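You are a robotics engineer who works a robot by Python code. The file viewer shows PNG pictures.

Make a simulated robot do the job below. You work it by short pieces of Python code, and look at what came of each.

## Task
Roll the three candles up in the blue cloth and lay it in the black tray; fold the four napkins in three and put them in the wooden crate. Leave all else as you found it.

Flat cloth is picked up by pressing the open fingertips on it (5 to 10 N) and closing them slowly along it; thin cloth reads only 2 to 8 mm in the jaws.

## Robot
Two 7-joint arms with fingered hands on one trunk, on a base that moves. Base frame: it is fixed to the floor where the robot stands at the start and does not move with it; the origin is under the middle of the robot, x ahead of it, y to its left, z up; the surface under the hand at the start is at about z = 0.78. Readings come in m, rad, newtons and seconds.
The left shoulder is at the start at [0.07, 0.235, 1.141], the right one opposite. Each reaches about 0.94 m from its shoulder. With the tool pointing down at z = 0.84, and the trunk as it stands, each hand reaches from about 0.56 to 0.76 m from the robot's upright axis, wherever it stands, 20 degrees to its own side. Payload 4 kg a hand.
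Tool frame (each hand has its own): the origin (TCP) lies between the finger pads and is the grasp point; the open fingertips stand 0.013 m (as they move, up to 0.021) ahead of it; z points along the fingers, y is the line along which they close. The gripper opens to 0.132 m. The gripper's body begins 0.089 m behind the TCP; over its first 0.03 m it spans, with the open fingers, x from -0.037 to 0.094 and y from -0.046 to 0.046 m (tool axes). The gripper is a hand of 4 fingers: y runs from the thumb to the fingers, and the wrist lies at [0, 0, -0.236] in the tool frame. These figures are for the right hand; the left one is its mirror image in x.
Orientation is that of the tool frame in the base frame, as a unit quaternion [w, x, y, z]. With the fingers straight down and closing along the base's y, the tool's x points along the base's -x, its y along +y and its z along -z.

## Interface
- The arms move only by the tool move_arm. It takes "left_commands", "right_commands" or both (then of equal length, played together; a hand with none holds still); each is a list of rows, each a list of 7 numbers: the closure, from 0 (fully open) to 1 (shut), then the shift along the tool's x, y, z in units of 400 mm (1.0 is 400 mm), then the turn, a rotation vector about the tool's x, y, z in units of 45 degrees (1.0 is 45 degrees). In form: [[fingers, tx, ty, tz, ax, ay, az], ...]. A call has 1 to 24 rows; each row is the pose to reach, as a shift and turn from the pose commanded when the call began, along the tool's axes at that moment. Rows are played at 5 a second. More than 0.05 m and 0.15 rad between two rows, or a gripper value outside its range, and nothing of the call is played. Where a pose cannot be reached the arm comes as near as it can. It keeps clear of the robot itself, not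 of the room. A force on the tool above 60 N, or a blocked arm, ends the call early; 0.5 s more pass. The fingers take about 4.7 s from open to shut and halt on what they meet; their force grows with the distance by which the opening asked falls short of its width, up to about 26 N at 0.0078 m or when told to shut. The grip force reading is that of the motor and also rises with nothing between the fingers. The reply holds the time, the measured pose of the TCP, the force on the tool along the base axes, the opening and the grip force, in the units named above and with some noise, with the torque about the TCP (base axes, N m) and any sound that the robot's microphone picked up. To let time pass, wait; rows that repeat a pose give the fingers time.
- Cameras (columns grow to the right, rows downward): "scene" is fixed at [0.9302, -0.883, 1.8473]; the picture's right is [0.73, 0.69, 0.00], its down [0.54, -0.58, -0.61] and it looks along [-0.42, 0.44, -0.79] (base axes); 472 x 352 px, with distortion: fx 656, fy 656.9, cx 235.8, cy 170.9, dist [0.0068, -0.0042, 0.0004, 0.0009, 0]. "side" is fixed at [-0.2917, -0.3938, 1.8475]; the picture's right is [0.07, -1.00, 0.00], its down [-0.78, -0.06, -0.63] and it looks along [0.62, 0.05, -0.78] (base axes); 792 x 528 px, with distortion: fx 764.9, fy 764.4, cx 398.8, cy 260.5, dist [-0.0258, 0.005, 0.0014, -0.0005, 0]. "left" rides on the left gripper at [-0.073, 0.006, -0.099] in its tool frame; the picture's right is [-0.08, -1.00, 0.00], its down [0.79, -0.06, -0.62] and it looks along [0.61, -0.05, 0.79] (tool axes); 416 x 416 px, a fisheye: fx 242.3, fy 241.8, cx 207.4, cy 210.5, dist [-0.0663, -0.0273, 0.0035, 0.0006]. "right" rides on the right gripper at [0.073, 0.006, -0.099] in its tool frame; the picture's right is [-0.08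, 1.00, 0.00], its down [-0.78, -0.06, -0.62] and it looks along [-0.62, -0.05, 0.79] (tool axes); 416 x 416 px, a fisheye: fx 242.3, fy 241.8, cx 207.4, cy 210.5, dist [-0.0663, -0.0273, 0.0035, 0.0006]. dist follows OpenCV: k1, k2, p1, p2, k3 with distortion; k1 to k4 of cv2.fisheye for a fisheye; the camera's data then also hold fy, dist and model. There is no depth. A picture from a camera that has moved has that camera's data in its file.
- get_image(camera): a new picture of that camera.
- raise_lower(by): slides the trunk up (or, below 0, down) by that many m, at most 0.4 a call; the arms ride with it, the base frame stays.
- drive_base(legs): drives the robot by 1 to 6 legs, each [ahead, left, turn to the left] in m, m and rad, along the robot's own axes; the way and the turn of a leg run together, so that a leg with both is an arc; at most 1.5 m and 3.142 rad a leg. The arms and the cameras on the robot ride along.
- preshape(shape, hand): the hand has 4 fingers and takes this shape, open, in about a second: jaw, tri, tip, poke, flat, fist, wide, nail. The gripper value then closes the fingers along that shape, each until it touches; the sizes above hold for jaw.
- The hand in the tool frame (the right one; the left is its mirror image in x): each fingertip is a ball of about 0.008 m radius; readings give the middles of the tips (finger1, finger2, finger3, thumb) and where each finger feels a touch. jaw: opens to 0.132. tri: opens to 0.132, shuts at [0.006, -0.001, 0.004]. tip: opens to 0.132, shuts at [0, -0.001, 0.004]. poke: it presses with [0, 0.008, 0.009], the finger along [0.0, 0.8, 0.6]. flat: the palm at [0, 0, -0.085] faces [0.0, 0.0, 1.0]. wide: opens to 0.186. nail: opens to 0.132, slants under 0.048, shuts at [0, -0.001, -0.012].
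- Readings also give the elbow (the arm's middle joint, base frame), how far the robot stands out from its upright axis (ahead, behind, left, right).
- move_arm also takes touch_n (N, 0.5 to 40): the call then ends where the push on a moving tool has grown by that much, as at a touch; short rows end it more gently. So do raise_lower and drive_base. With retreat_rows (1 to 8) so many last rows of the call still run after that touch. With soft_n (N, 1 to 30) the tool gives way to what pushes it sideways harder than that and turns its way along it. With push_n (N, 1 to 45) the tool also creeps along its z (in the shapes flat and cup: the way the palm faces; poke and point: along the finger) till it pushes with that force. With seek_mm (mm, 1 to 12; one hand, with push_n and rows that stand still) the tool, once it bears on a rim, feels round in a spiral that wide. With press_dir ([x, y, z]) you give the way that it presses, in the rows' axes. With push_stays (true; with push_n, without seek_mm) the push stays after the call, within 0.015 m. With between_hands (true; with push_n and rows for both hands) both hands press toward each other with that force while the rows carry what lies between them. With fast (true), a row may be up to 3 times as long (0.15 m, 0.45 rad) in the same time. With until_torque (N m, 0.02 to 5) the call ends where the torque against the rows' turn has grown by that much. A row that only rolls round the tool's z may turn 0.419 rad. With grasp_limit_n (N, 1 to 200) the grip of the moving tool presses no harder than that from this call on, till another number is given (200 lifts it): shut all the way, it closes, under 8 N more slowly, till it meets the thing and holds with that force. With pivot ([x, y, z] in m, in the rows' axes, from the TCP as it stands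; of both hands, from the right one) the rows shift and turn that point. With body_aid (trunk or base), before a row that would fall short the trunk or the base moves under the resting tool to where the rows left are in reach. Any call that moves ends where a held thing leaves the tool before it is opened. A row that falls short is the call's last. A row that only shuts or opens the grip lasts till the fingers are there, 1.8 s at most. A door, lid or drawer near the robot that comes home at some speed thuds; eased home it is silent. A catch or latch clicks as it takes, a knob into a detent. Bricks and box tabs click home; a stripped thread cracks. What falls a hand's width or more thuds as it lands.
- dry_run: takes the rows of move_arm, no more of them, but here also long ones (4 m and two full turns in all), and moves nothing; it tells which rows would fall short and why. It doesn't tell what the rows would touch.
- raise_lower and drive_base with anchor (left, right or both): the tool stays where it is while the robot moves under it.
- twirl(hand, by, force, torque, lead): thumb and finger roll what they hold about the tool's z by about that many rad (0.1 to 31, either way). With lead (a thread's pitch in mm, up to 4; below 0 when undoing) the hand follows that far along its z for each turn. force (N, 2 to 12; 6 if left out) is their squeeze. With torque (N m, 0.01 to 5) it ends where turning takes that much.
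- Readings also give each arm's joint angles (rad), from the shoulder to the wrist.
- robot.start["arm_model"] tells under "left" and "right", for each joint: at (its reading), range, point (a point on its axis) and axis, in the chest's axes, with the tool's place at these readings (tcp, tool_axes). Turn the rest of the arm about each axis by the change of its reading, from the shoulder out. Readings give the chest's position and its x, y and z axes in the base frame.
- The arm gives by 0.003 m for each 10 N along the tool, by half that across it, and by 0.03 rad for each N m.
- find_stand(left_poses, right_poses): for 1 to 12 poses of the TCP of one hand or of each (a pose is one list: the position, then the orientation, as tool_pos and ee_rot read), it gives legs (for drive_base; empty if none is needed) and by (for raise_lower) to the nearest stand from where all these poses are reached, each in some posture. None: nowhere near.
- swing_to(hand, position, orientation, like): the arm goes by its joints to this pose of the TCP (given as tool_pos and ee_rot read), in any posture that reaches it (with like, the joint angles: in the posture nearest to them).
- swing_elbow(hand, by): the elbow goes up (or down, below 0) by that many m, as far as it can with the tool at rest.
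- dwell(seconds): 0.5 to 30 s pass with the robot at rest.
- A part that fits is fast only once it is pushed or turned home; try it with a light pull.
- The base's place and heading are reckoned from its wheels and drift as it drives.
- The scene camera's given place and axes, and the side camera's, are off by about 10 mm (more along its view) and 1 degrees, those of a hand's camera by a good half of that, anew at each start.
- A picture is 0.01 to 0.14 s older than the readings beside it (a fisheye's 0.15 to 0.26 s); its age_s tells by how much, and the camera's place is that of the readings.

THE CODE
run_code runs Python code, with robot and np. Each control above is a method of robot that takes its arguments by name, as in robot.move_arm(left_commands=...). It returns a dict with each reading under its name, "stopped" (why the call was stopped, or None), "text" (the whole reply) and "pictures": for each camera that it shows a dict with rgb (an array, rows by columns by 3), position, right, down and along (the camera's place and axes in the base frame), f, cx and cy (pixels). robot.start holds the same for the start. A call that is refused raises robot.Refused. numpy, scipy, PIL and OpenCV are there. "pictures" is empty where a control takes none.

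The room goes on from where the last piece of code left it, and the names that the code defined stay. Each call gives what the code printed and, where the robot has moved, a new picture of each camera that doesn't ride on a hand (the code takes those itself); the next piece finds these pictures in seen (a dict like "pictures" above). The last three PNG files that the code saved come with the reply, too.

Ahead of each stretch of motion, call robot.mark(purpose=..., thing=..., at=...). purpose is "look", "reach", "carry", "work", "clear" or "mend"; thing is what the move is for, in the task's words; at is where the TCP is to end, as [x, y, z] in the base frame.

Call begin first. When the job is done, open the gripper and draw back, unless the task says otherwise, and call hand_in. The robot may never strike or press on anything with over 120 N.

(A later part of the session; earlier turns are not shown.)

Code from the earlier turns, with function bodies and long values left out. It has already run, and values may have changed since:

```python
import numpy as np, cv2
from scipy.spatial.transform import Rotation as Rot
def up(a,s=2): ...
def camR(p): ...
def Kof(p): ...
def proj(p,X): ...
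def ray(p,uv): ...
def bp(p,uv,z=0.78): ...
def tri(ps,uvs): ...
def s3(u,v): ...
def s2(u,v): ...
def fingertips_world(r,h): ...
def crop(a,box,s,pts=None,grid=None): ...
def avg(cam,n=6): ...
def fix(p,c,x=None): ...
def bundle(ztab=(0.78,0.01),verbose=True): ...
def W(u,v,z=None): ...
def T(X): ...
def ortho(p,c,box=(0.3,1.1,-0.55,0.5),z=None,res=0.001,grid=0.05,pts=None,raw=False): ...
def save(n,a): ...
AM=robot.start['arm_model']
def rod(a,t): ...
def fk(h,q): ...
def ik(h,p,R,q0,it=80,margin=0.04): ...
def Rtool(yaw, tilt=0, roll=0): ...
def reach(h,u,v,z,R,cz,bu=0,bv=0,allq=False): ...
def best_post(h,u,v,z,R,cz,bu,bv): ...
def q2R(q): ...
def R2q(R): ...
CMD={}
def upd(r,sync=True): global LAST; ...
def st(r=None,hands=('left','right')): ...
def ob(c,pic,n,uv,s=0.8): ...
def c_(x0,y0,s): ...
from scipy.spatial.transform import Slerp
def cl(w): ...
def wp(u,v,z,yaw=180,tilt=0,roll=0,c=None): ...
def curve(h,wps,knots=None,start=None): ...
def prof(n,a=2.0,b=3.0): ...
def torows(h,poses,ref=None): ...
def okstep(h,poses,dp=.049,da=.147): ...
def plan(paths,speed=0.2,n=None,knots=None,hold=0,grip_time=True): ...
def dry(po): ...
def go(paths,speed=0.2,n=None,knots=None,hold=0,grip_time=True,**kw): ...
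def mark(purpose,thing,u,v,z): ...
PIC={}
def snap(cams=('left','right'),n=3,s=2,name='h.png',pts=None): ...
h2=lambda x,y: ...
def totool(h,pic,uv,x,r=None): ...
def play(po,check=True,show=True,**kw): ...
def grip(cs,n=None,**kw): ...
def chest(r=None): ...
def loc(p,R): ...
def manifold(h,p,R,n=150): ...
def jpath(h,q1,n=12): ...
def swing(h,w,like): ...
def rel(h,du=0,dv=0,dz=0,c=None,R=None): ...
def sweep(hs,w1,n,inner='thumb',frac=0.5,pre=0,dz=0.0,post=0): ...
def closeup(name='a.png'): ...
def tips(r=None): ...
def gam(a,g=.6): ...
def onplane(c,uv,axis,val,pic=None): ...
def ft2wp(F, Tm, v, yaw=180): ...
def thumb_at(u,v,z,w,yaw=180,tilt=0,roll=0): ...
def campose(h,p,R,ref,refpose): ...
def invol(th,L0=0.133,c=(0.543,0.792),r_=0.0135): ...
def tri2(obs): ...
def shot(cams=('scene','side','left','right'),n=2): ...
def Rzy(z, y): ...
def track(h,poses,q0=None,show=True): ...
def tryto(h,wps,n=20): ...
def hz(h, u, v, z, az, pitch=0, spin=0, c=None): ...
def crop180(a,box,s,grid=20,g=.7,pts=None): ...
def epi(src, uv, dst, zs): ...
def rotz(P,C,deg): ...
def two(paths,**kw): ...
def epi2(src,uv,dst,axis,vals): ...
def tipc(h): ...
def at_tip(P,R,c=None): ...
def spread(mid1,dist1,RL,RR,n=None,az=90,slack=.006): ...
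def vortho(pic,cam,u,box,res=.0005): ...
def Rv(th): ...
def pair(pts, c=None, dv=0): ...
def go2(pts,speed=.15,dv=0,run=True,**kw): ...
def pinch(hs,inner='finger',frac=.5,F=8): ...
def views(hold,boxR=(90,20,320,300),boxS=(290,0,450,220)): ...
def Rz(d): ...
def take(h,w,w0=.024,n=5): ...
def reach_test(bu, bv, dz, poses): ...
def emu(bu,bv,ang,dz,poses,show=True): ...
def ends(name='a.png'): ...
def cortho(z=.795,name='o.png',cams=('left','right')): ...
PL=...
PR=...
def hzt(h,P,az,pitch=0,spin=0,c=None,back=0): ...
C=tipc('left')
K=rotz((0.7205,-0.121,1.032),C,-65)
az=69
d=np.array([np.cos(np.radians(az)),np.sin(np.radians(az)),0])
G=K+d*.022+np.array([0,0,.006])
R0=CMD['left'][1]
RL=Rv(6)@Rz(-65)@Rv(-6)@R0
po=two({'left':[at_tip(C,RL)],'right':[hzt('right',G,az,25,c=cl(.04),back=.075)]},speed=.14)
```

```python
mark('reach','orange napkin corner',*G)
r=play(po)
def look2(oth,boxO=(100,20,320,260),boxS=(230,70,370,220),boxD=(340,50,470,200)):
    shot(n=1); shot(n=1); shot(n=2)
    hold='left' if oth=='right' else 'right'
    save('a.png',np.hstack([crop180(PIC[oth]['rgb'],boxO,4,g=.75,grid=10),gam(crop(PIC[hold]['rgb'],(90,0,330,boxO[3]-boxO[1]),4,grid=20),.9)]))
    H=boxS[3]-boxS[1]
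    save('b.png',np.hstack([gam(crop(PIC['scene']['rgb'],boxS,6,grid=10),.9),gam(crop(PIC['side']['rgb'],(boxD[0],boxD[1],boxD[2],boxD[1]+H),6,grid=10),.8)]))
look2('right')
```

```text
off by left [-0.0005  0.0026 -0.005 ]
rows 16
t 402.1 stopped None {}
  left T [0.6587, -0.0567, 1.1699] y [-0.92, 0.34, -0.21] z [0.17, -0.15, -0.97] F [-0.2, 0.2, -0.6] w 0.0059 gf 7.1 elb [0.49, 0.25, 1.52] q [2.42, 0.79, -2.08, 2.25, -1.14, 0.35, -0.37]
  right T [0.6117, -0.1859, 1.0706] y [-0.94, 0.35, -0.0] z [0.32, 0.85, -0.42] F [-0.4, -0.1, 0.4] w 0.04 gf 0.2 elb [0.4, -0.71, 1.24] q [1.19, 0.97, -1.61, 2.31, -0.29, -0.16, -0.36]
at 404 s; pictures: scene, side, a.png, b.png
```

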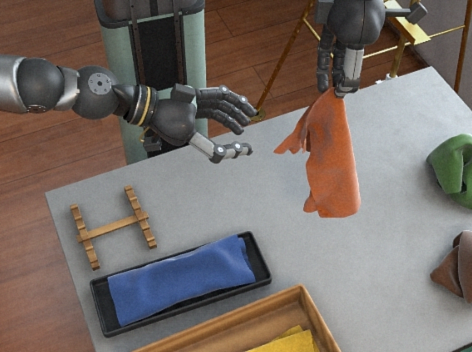

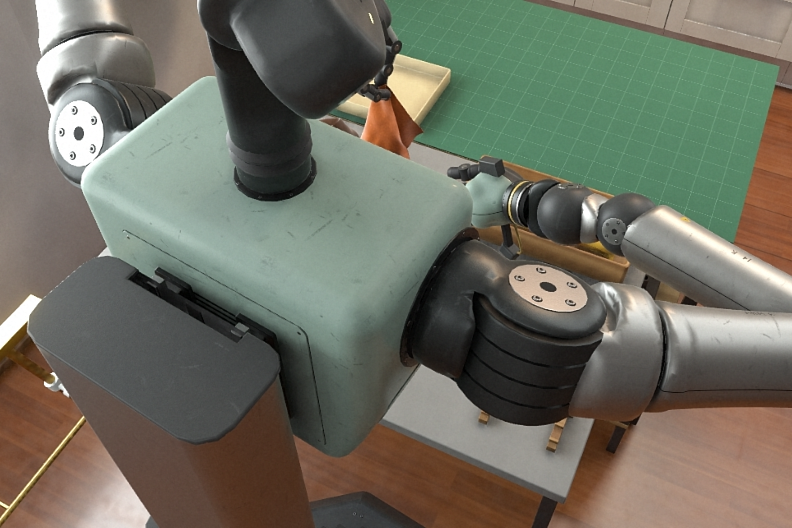

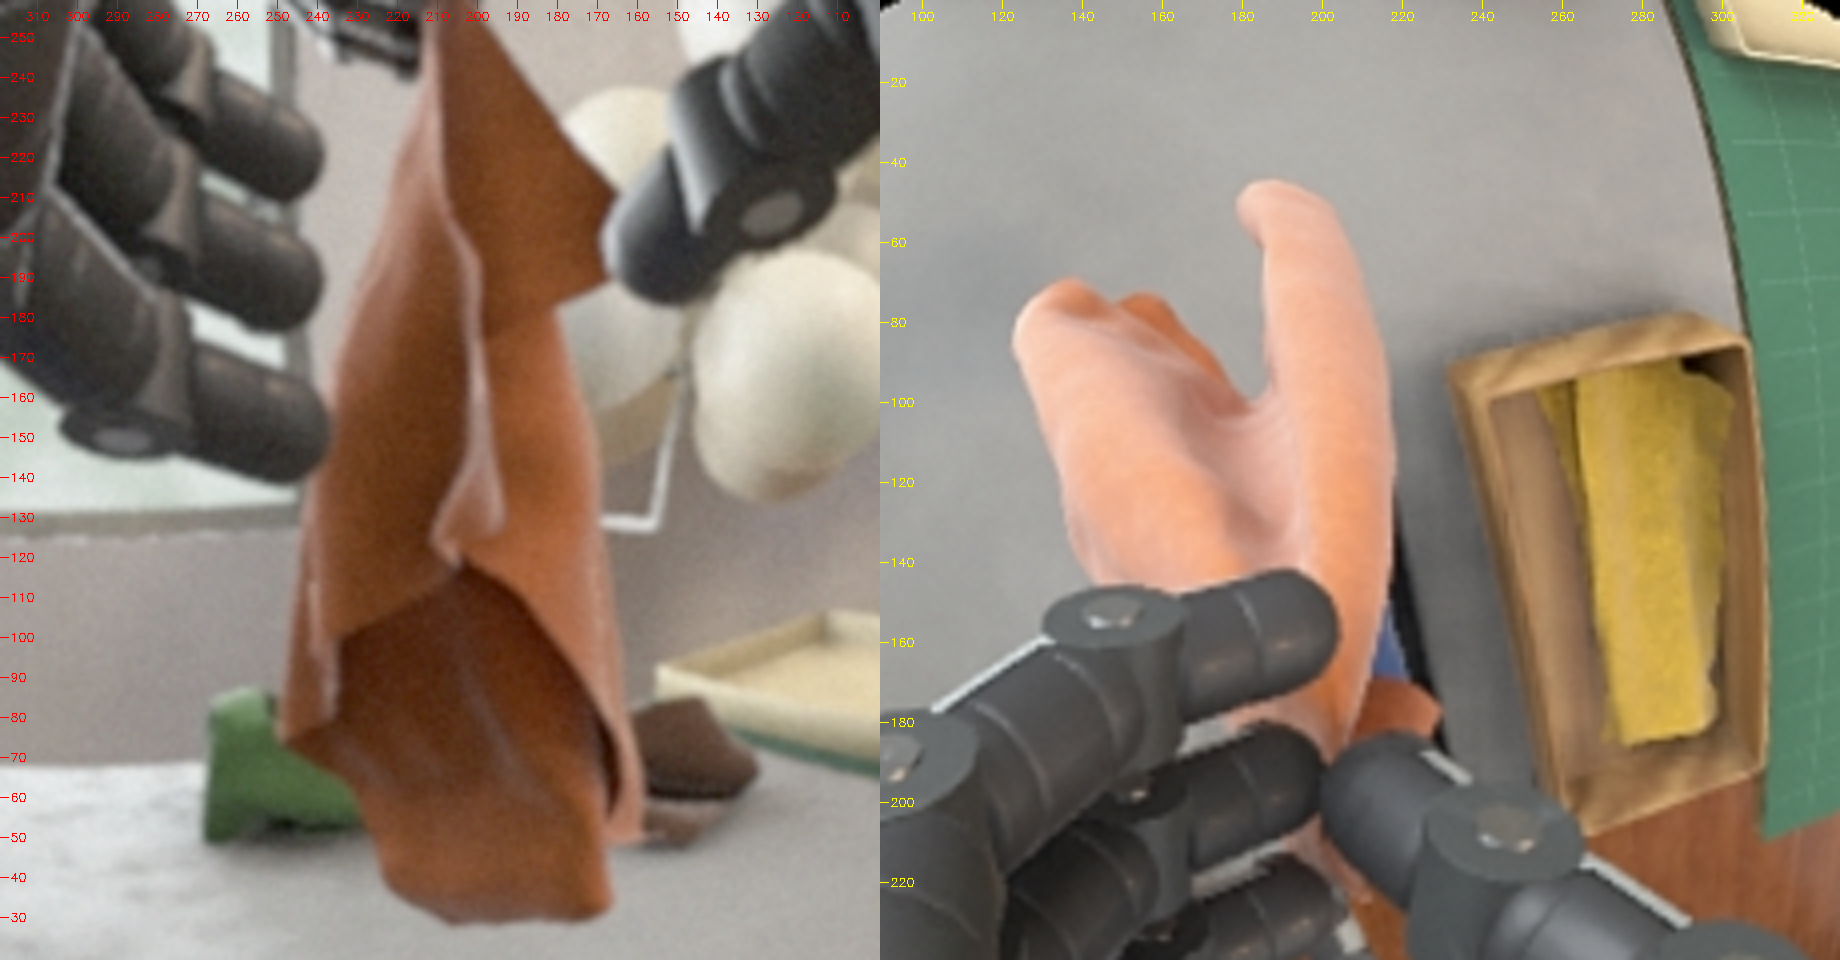

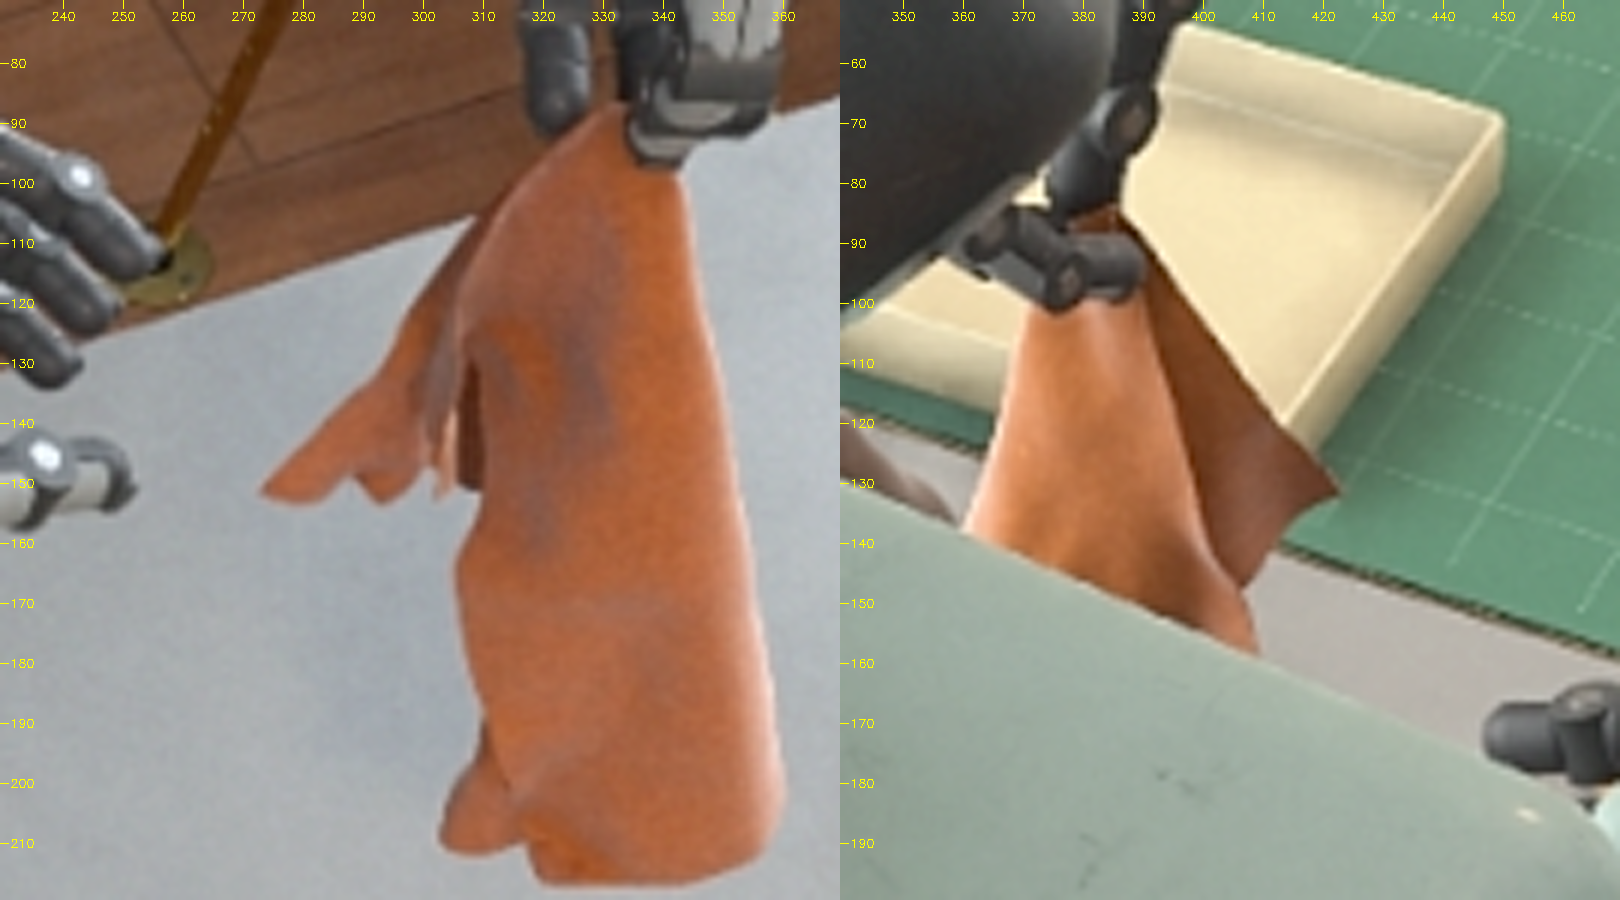

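```python
epi2('scene',(273,151.5),['right','left'],'z',[1.01,1.02,1.03,1.04,1.05])
epi2('scene',(292,133),['right'],'z',[1.05,1.06,1.07,1.08])
epi2('scene',(293,153.5),['right'],'z',[0.99,1.0,1.01,1.02])
```

```text
[0.612, -0.13, 1.01] d 0.185 {'right': [226.0, 105.0], 'left': [160.0, 170.0]}
   [0.619, -0.134, 1.02] d 0.177 {'right': [217.0, 118.0], 'left': [167.0, 175.0]}
   [0.626, -0.138, 1.03] d 0.168 {'right': [207.0, 131.0], 'left': [174.0, 180.0]}
   [0.633, -0.142, 1.04] d 0.160 {'right': [197.0, 145.0], 'left': [182.0, 186.0]}
   [0.64, -0.145, 1.05] d 0.153 {'right': [187.0, 159.0], 'left': [190.0, 191.0]}
   [0.617, -0.101, 1.05] d 0.138 {'right': [234.0, 156.0]}
   [0.624, -0.106, 1.06] d 0.129 {'right': [225.0, 168.0]}
   [0.632, -0.111, 1.07] d 0.120 {'right': [216.0, 180.0]}
   [0.639, -0.115, 1.08] d 0.112 {'right': [207.0, 193.0]}
   [0.614, -0.093, 0.99] d 0.193 {'right': [234.0, 93.0]}
   [0.621, -0.097, 1.0] d 0.183 {'right': [227.0, 103.0]}
   [0.628, -0.101, 1.01] d 0.173 {'right': [219.0, 113.0]}
   [0.635, -0.105, 1.02] d 0.163 {'right': [211.0, 124.0]}
at 404 s; pictures: none, as the robot has not moved
```

```python
G=np.array([0.637,-0.123,1.045])
mark('reach','orange napkin corner',*G)
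r=take('right',hzt('right',G,69,25),w0=.03,n=6)
look2('right')
```

```text
rows 12
t 409.5 stopped None {}
  right T [0.635, -0.1257, 1.0461] y [-0.94, 0.35, -0.0] z [0.32, 0.85, -0.42] F [-0.4, -0.1, 0.6] w 0.0 gf 6.7 elb [0.45, -0.66, 1.22] q [1.16, 0.76, -1.63, 2.17, -0.25, -0.25, -0.38]
at 411 s; pictures: scene, side, a.png, b.png
```

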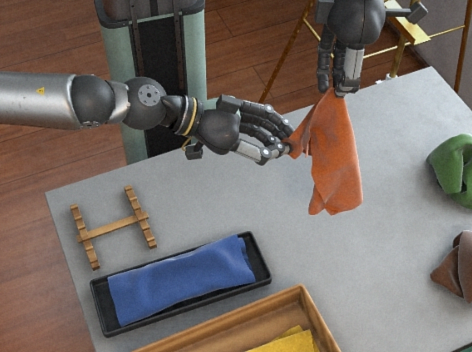

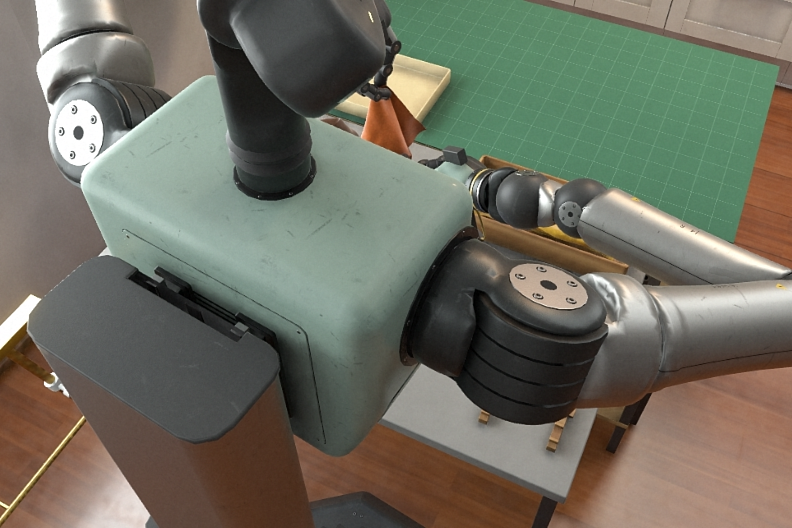

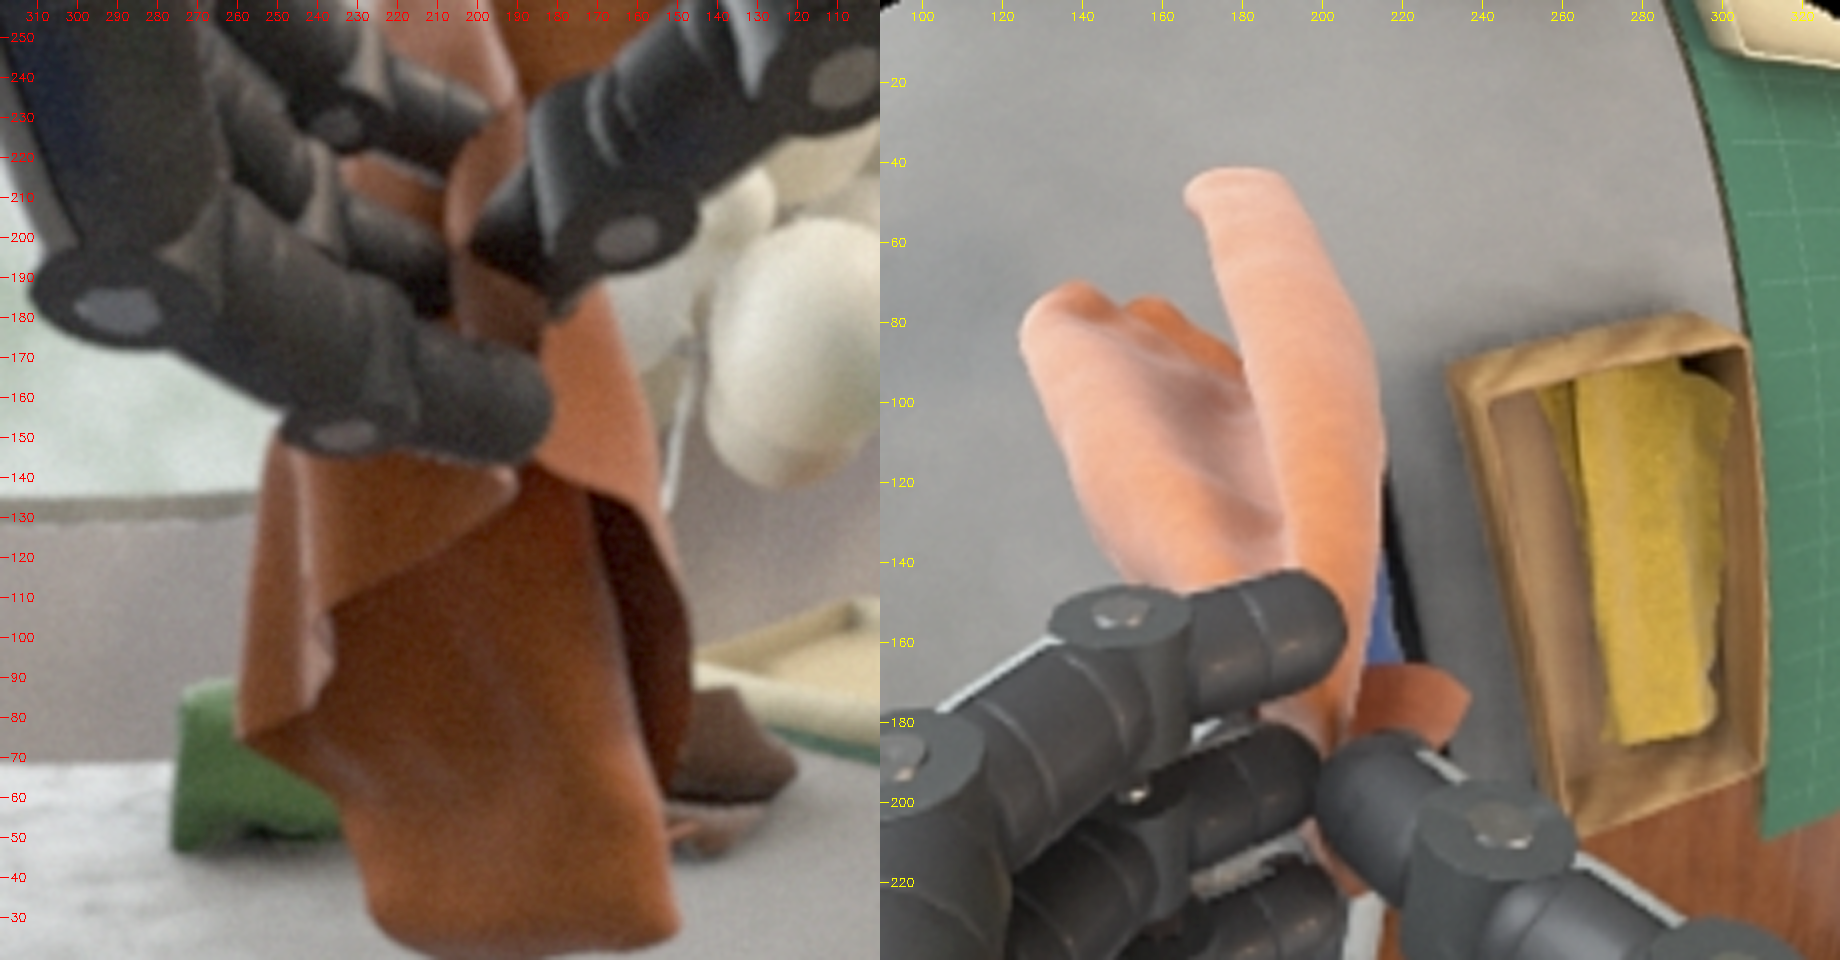

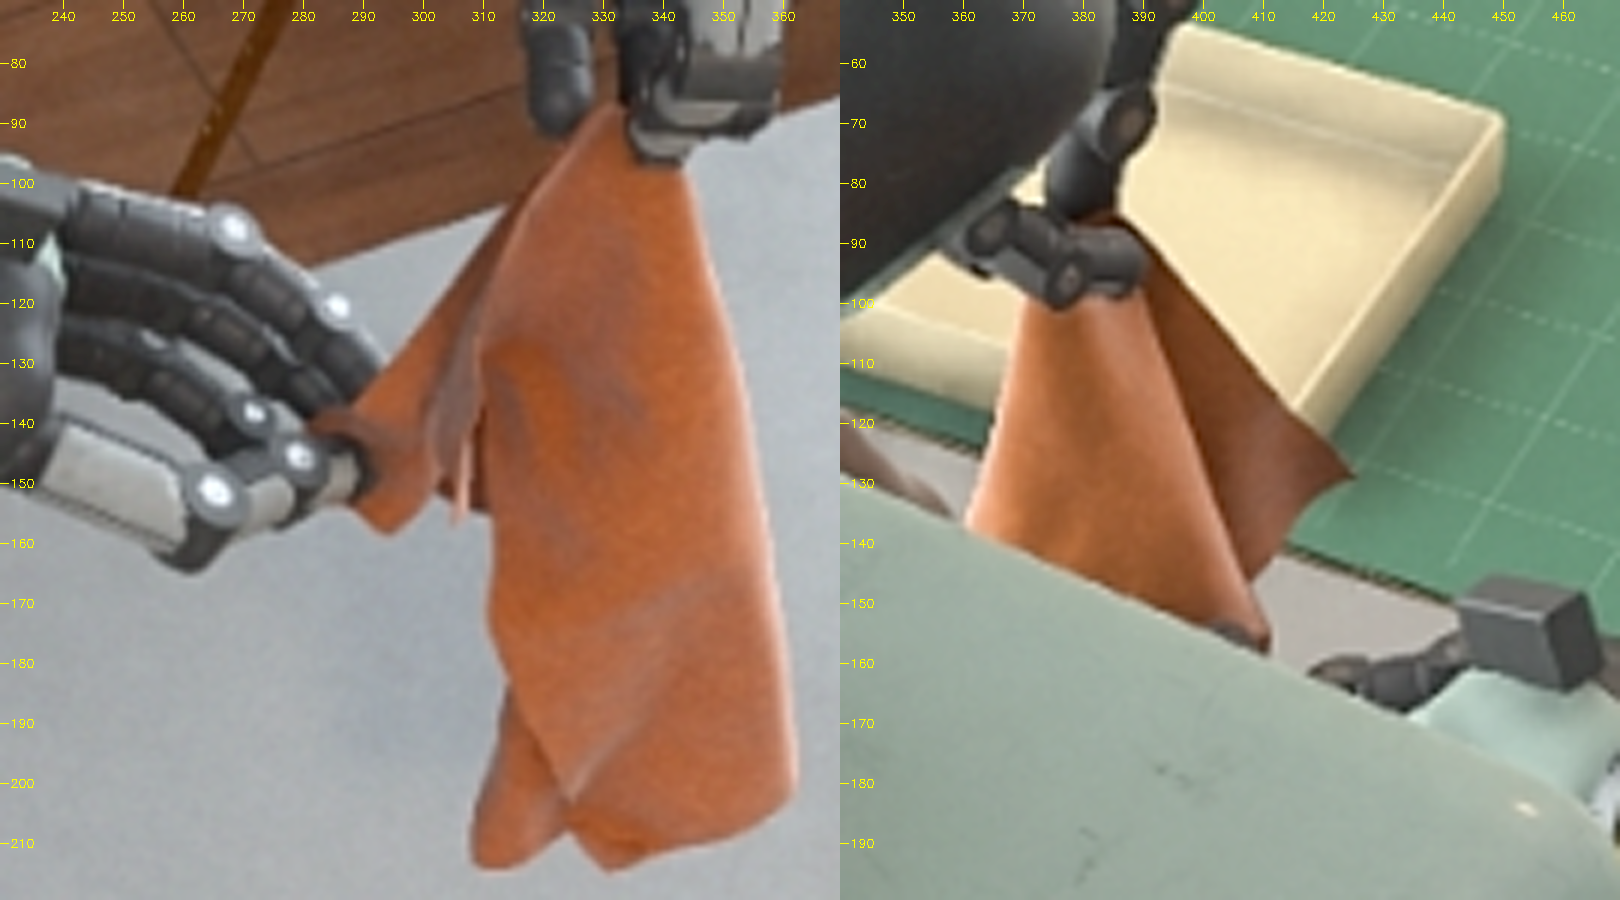

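```python
RLc=CMD['left'][1]
def handover(CL,CR,azL=-90,speed=.13,RRend=None,wait=(0.65,-0.02,0.99)):
    a=tipc('left'); b=tipc('right'); RLc=CMD['left'][1]; RRc=CMD['right'][1]
    RRend=Rv(14)@Rtool(180) if RRend is None else RRend
    RLend=hz('left',0,0,0,azL,10)[1]
    sL=Slerp([0,1],Rot.from_matrix([RLc,RLend])); sR=Slerp([0,1],Rot.from_matrix([RRc,RRend]))
    wait=np.array(wait); CR=np.array(CR)
    PL=[at_tip(a+np.array([0,.003,.012]),RLc,cl(.026)),at_tip(np.array([a[0],a[1]+.06,a[2]+.005]),sL(.2).as_matrix(),cl(.04)),at_tip(np.array([(a[0]+wait[0])/2,wait[1]+.035,(a[2]+wait[2])/2]),sL(.65).as_matrix(),cl(.04)),at_tip(wait,RLend,cl(.04))]
    PR=[at_tip(b+np.array([0,0,.025]),sR(.05).as_matrix()),at_tip(b+(CR-b)*np.array([.35,.45,.45]),sR(.3).as_matrix()),at_tip(b+(CR-b)*np.array([.8,.85,.85]),sR(.7).as_matrix()),at_tip(CR,RRend)]
    po=plan({'left':PL,'right':PR},n=22,knots=np.array([.2,.42,.72,1]))
    print(len(po['left']),dry(po)); [track(h,po[h]) for h in po]
    print('min dist',min(np.linalg.norm(x[0]-y[0]) for x,y in zip(po['left'],po['right'])))
    return po
po=handover(None,(0.66,-0.20,1.21))
```

```text
22 True
left err 0.0002 margin 0.13 q [ 1.46  1.24 -2.35  1.74  0.33  0.93 -0.55] elb [0.44 0.36 1.29]
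right err 0.0003 margin 0.04 q [ 2.18  0.17 -1.65  1.83 -1.43  0.34  0.  ] elb [ 0.51 -0.48  1.53]
min dist 0.13558181671673133
at 411 s; pictures: scene, side
```

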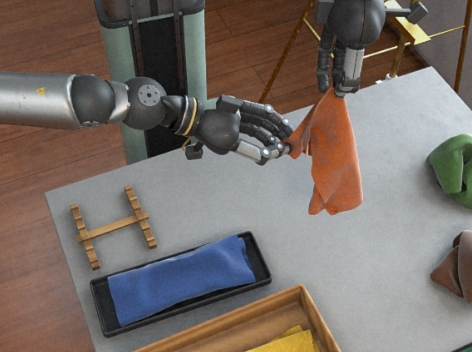

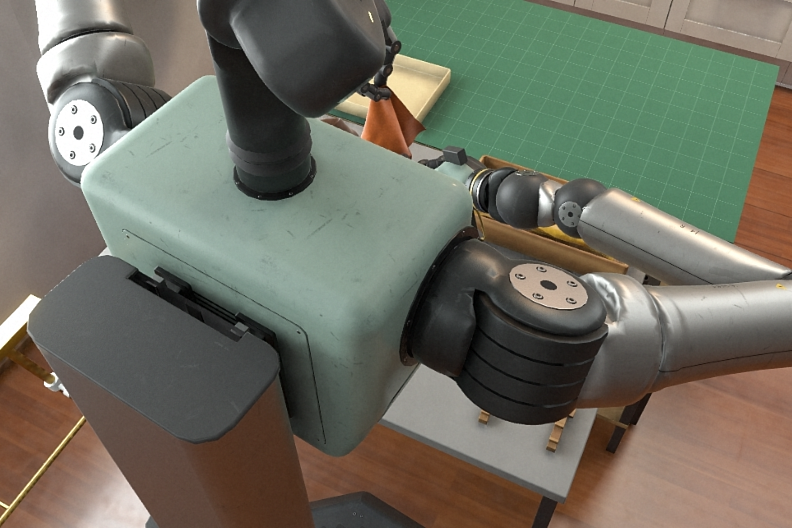

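```python
mark('carry','orange napkin',0.66,-0.20,1.21)
r=play(po); HOLD='right'
look2('left',boxO=(100,10,320,250),boxS=(170,50,330,230),boxD=(390,30,510,200))
```

```text
off by left [ 0.0005  0.0028 -0.0052]
rows 22
t 416.4 stopped None {}
  left T [0.6505, -0.0123, 0.9857] y [-1.0, 0.0, -0.0] z [-0.0, -0.99, -0.17] F [0.3, 1.3, -2.4] w 0.0384 gf 0.0 elb [0.43, 0.36, 1.28] q [1.27, 1.28, -2.09, 1.73, 0.16, 0.95, -0.64]
  right T [0.6579, -0.1972, 1.2145] y [-0.97, -0.01, -0.24] z [0.24, -0.0, -0.97] F [0.6, 0.0, 0.3] w 0.0 gf 7.4 elb [0.48, -0.47, 1.56] q [2.34, 0.15, -1.82, 1.87, -1.23, 0.44, 0.06]
at 418 s; pictures: scene, side, a.png, b.png
```

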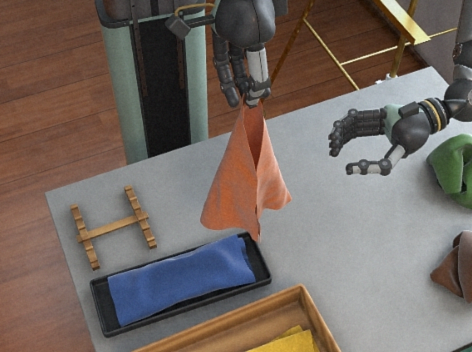

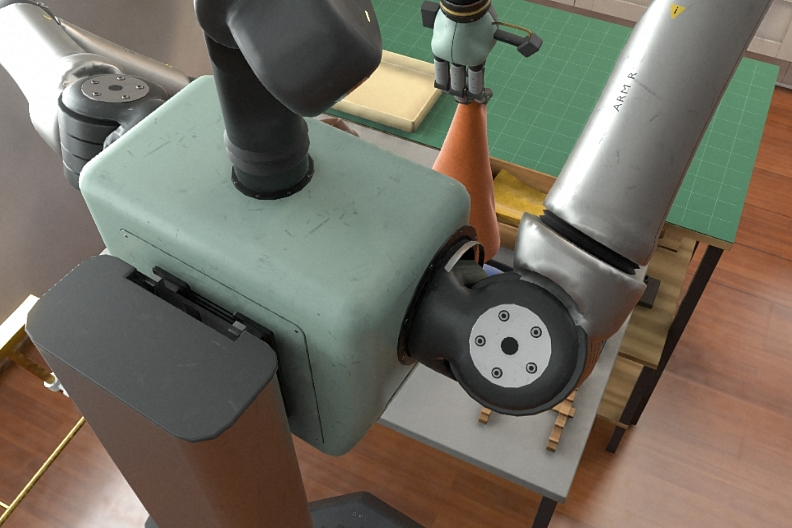

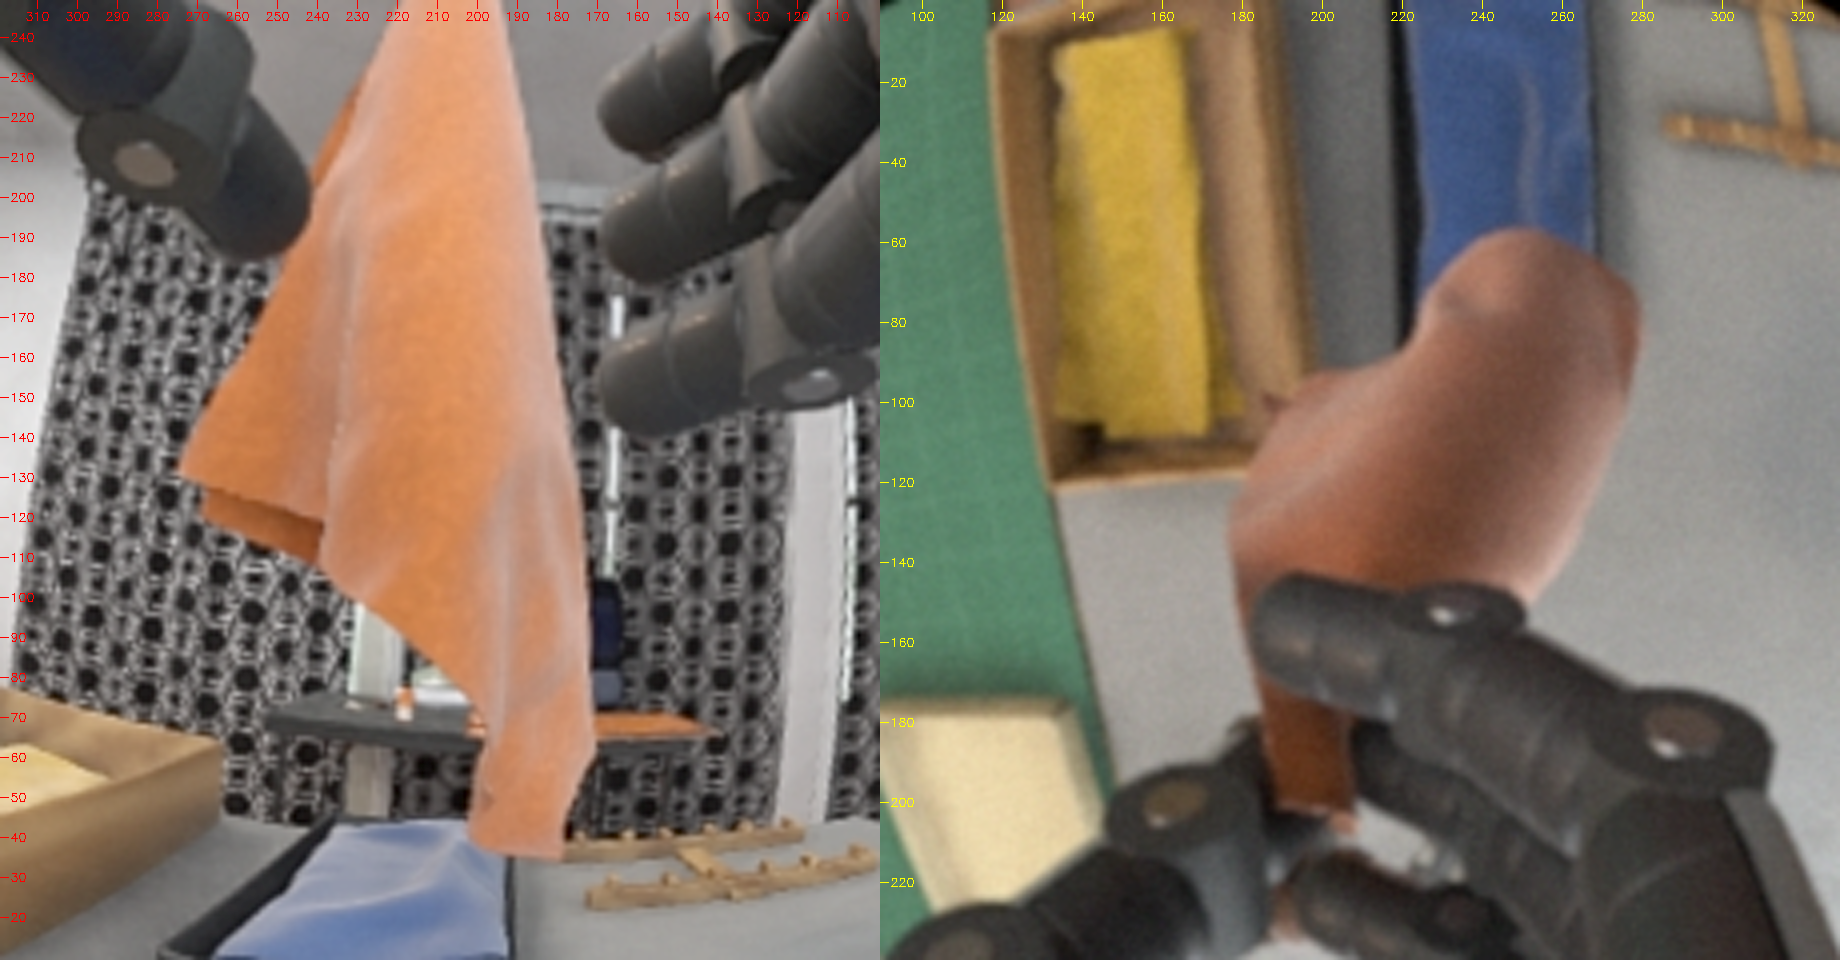

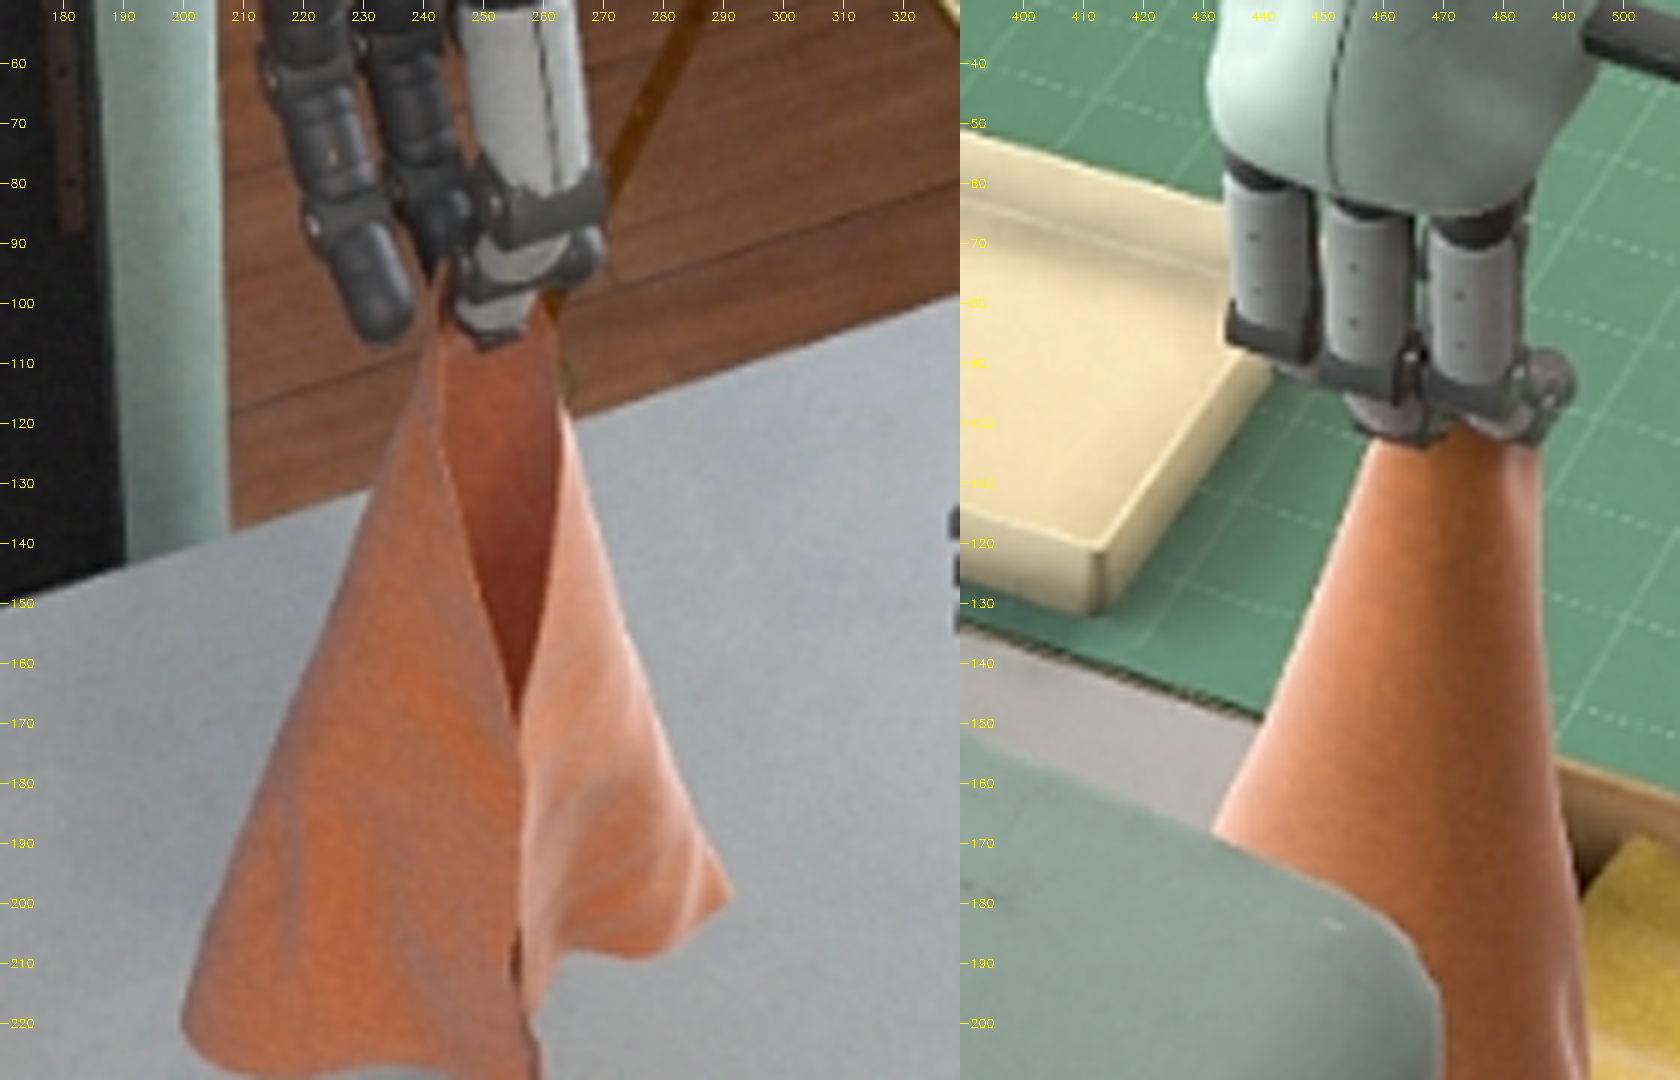

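```python
shot(n=4)
save('a.png',np.hstack([crop180(PIC['left']['rgb'],(190,70,300,220),7,g=.9,grid=10),gam(crop(PIC['scene']['rgb'],(190,100,300,250),7,grid=10),.9)]))
save('b.png',gam(crop(PIC['right']['rgb'],(165,50,290,160),8,grid=10),.7))
epi2('left',(275,131),['scene','right'],'v',[-.17,-.18,-.19,-.20,-.21,-.22,-.23])
epi2('left',(269,120),['scene','right'],'v',[-.19,-.20,-.21,-.22,-.23,-.24,-.25])
```

```text
[0.73, -0.17, 0.967] d 0.260 {'scene': [280.0, 231.0], 'right': [200.0, 119.0]}
   [0.733, -0.18, 0.968] d 0.259 {'scene': [275.0, 234.0], 'right': [197.0, 113.0]}
   [0.736, -0.19, 0.969] d 0.258 {'scene': [270.0, 237.0], 'right': [194.0, 107.0]}
   [0.739, -0.2, 0.971] d 0.257 {'scene': [265.0, 241.0], 'right': [192.0, 101.0]}
   [0.742, -0.21, 0.972] d 0.257 {'scene': [260.0, 244.0], 'right': [189.0, 96.0]}
   [0.745, -0.22, 0.973] d 0.257 {'scene': [255.0, 247.0], 'right': [186.0, 90.0]}
   [0.748, -0.23, 0.975] d 0.258 {'scene': [250.0, 251.0], 'right': [183.0, 84.0]}
   [0.726, -0.19, 0.956] d 0.268 {'scene': [267.0, 237.0], 'right': [203.0, 105.0]}
   [0.729, -0.2, 0.957] d 0.267 {'scene': [262.0, 240.0], 'right': [200.0, 99.0]}
   [0.732, -0.21, 0.958] d 0.267 {'scene': [257.0, 243.0], 'right': [198.0, 94.0]}
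   [0.735, -0.22, 0.959] d 0.268 {'scene': [252.0, 246.0], 'right': [196.0, 88.0]}
   [0.737, -0.23, 0.96] d 0.269 {'scene': [247.0, 250.0], 'right': [193.0, 82.0]}
   [0.74, -0.24, 0.961] d 0.270 {'scene': [242.0, 253.0], 'right': [191.0, 77.0]}
   [0.743, -0.25, 0.961] d 0.272 {'scene': [237.0, 256.0], 'right': [188.0, 71.0]}
at 418 s; pictures: a.png, b.png
```

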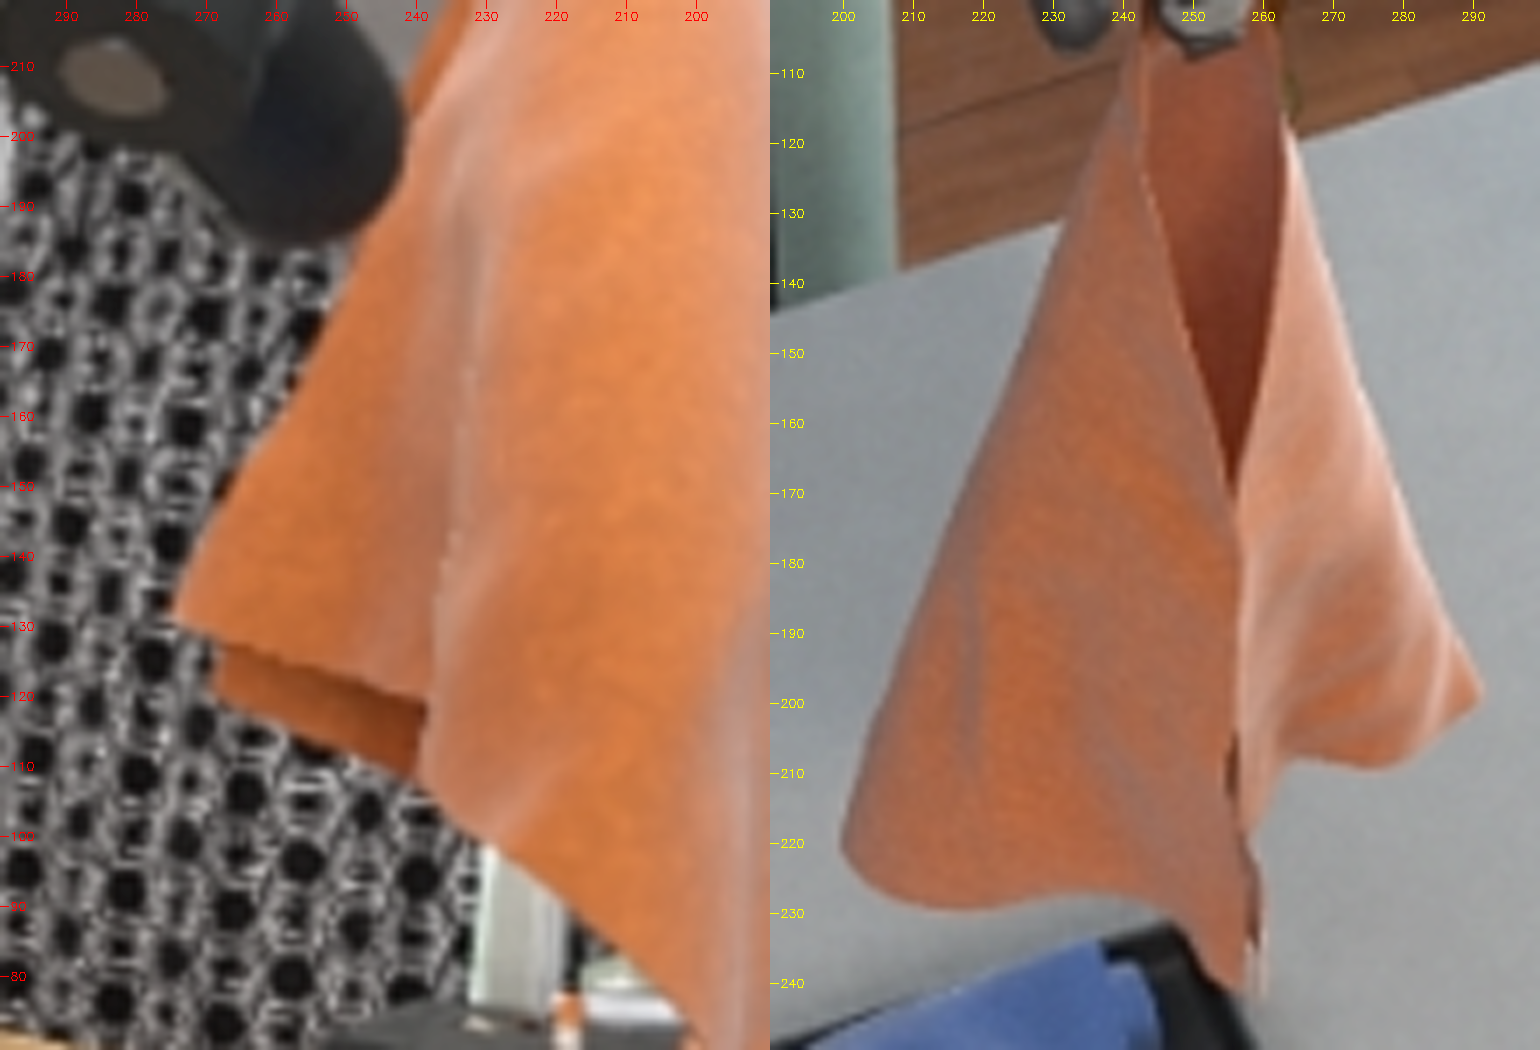

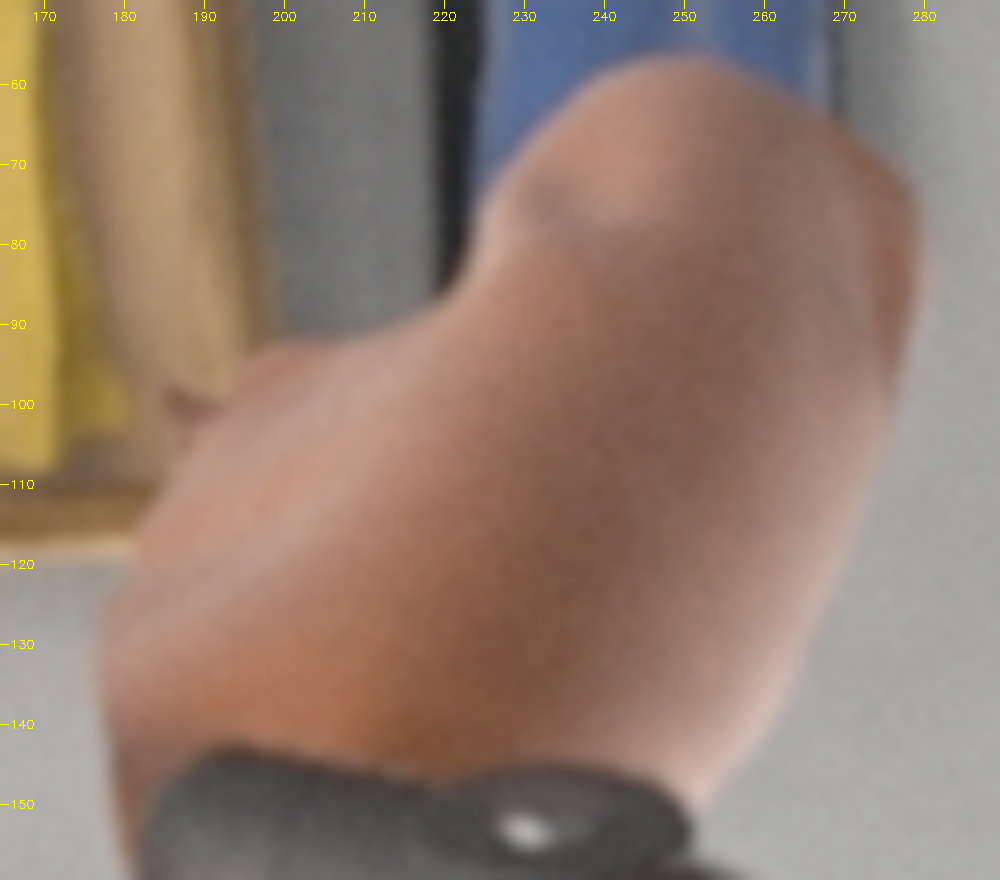

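```python
C=tipc('right')
po=two({'right':[at_tip(C,Rv(17)@Rtool(228)),at_tip(C,Rv(20)@Rtool(277))]},speed=.16)
mark('carry','orange napkin',*C)
r=play(po)
look2('left',boxO=(100,10,320,250),boxS=(190,60,350,240),boxD=(390,30,510,200))
```

```text
rows 20 True
right err 0.0001 margin 0.25 q [ 2.5   0.13 -1.97  1.99 -1.    0.39 -1.5 ] elb [ 0.44 -0.45  1.6 ]
rows 20
t 422.5 stopped None {}
  right T [0.6573, -0.1967, 1.2137] y [0.12, -0.99, 0.05] z [0.34, -0.0, -0.94] F [0.8, -0.6, 0.4] w 0.0 gf 7.0 elb [0.44, -0.45, 1.6] q [2.5, 0.11, -1.96, 1.98, -1.02, 0.4, -1.49]
at 424 s; pictures: scene, side, a.png, b.png
```

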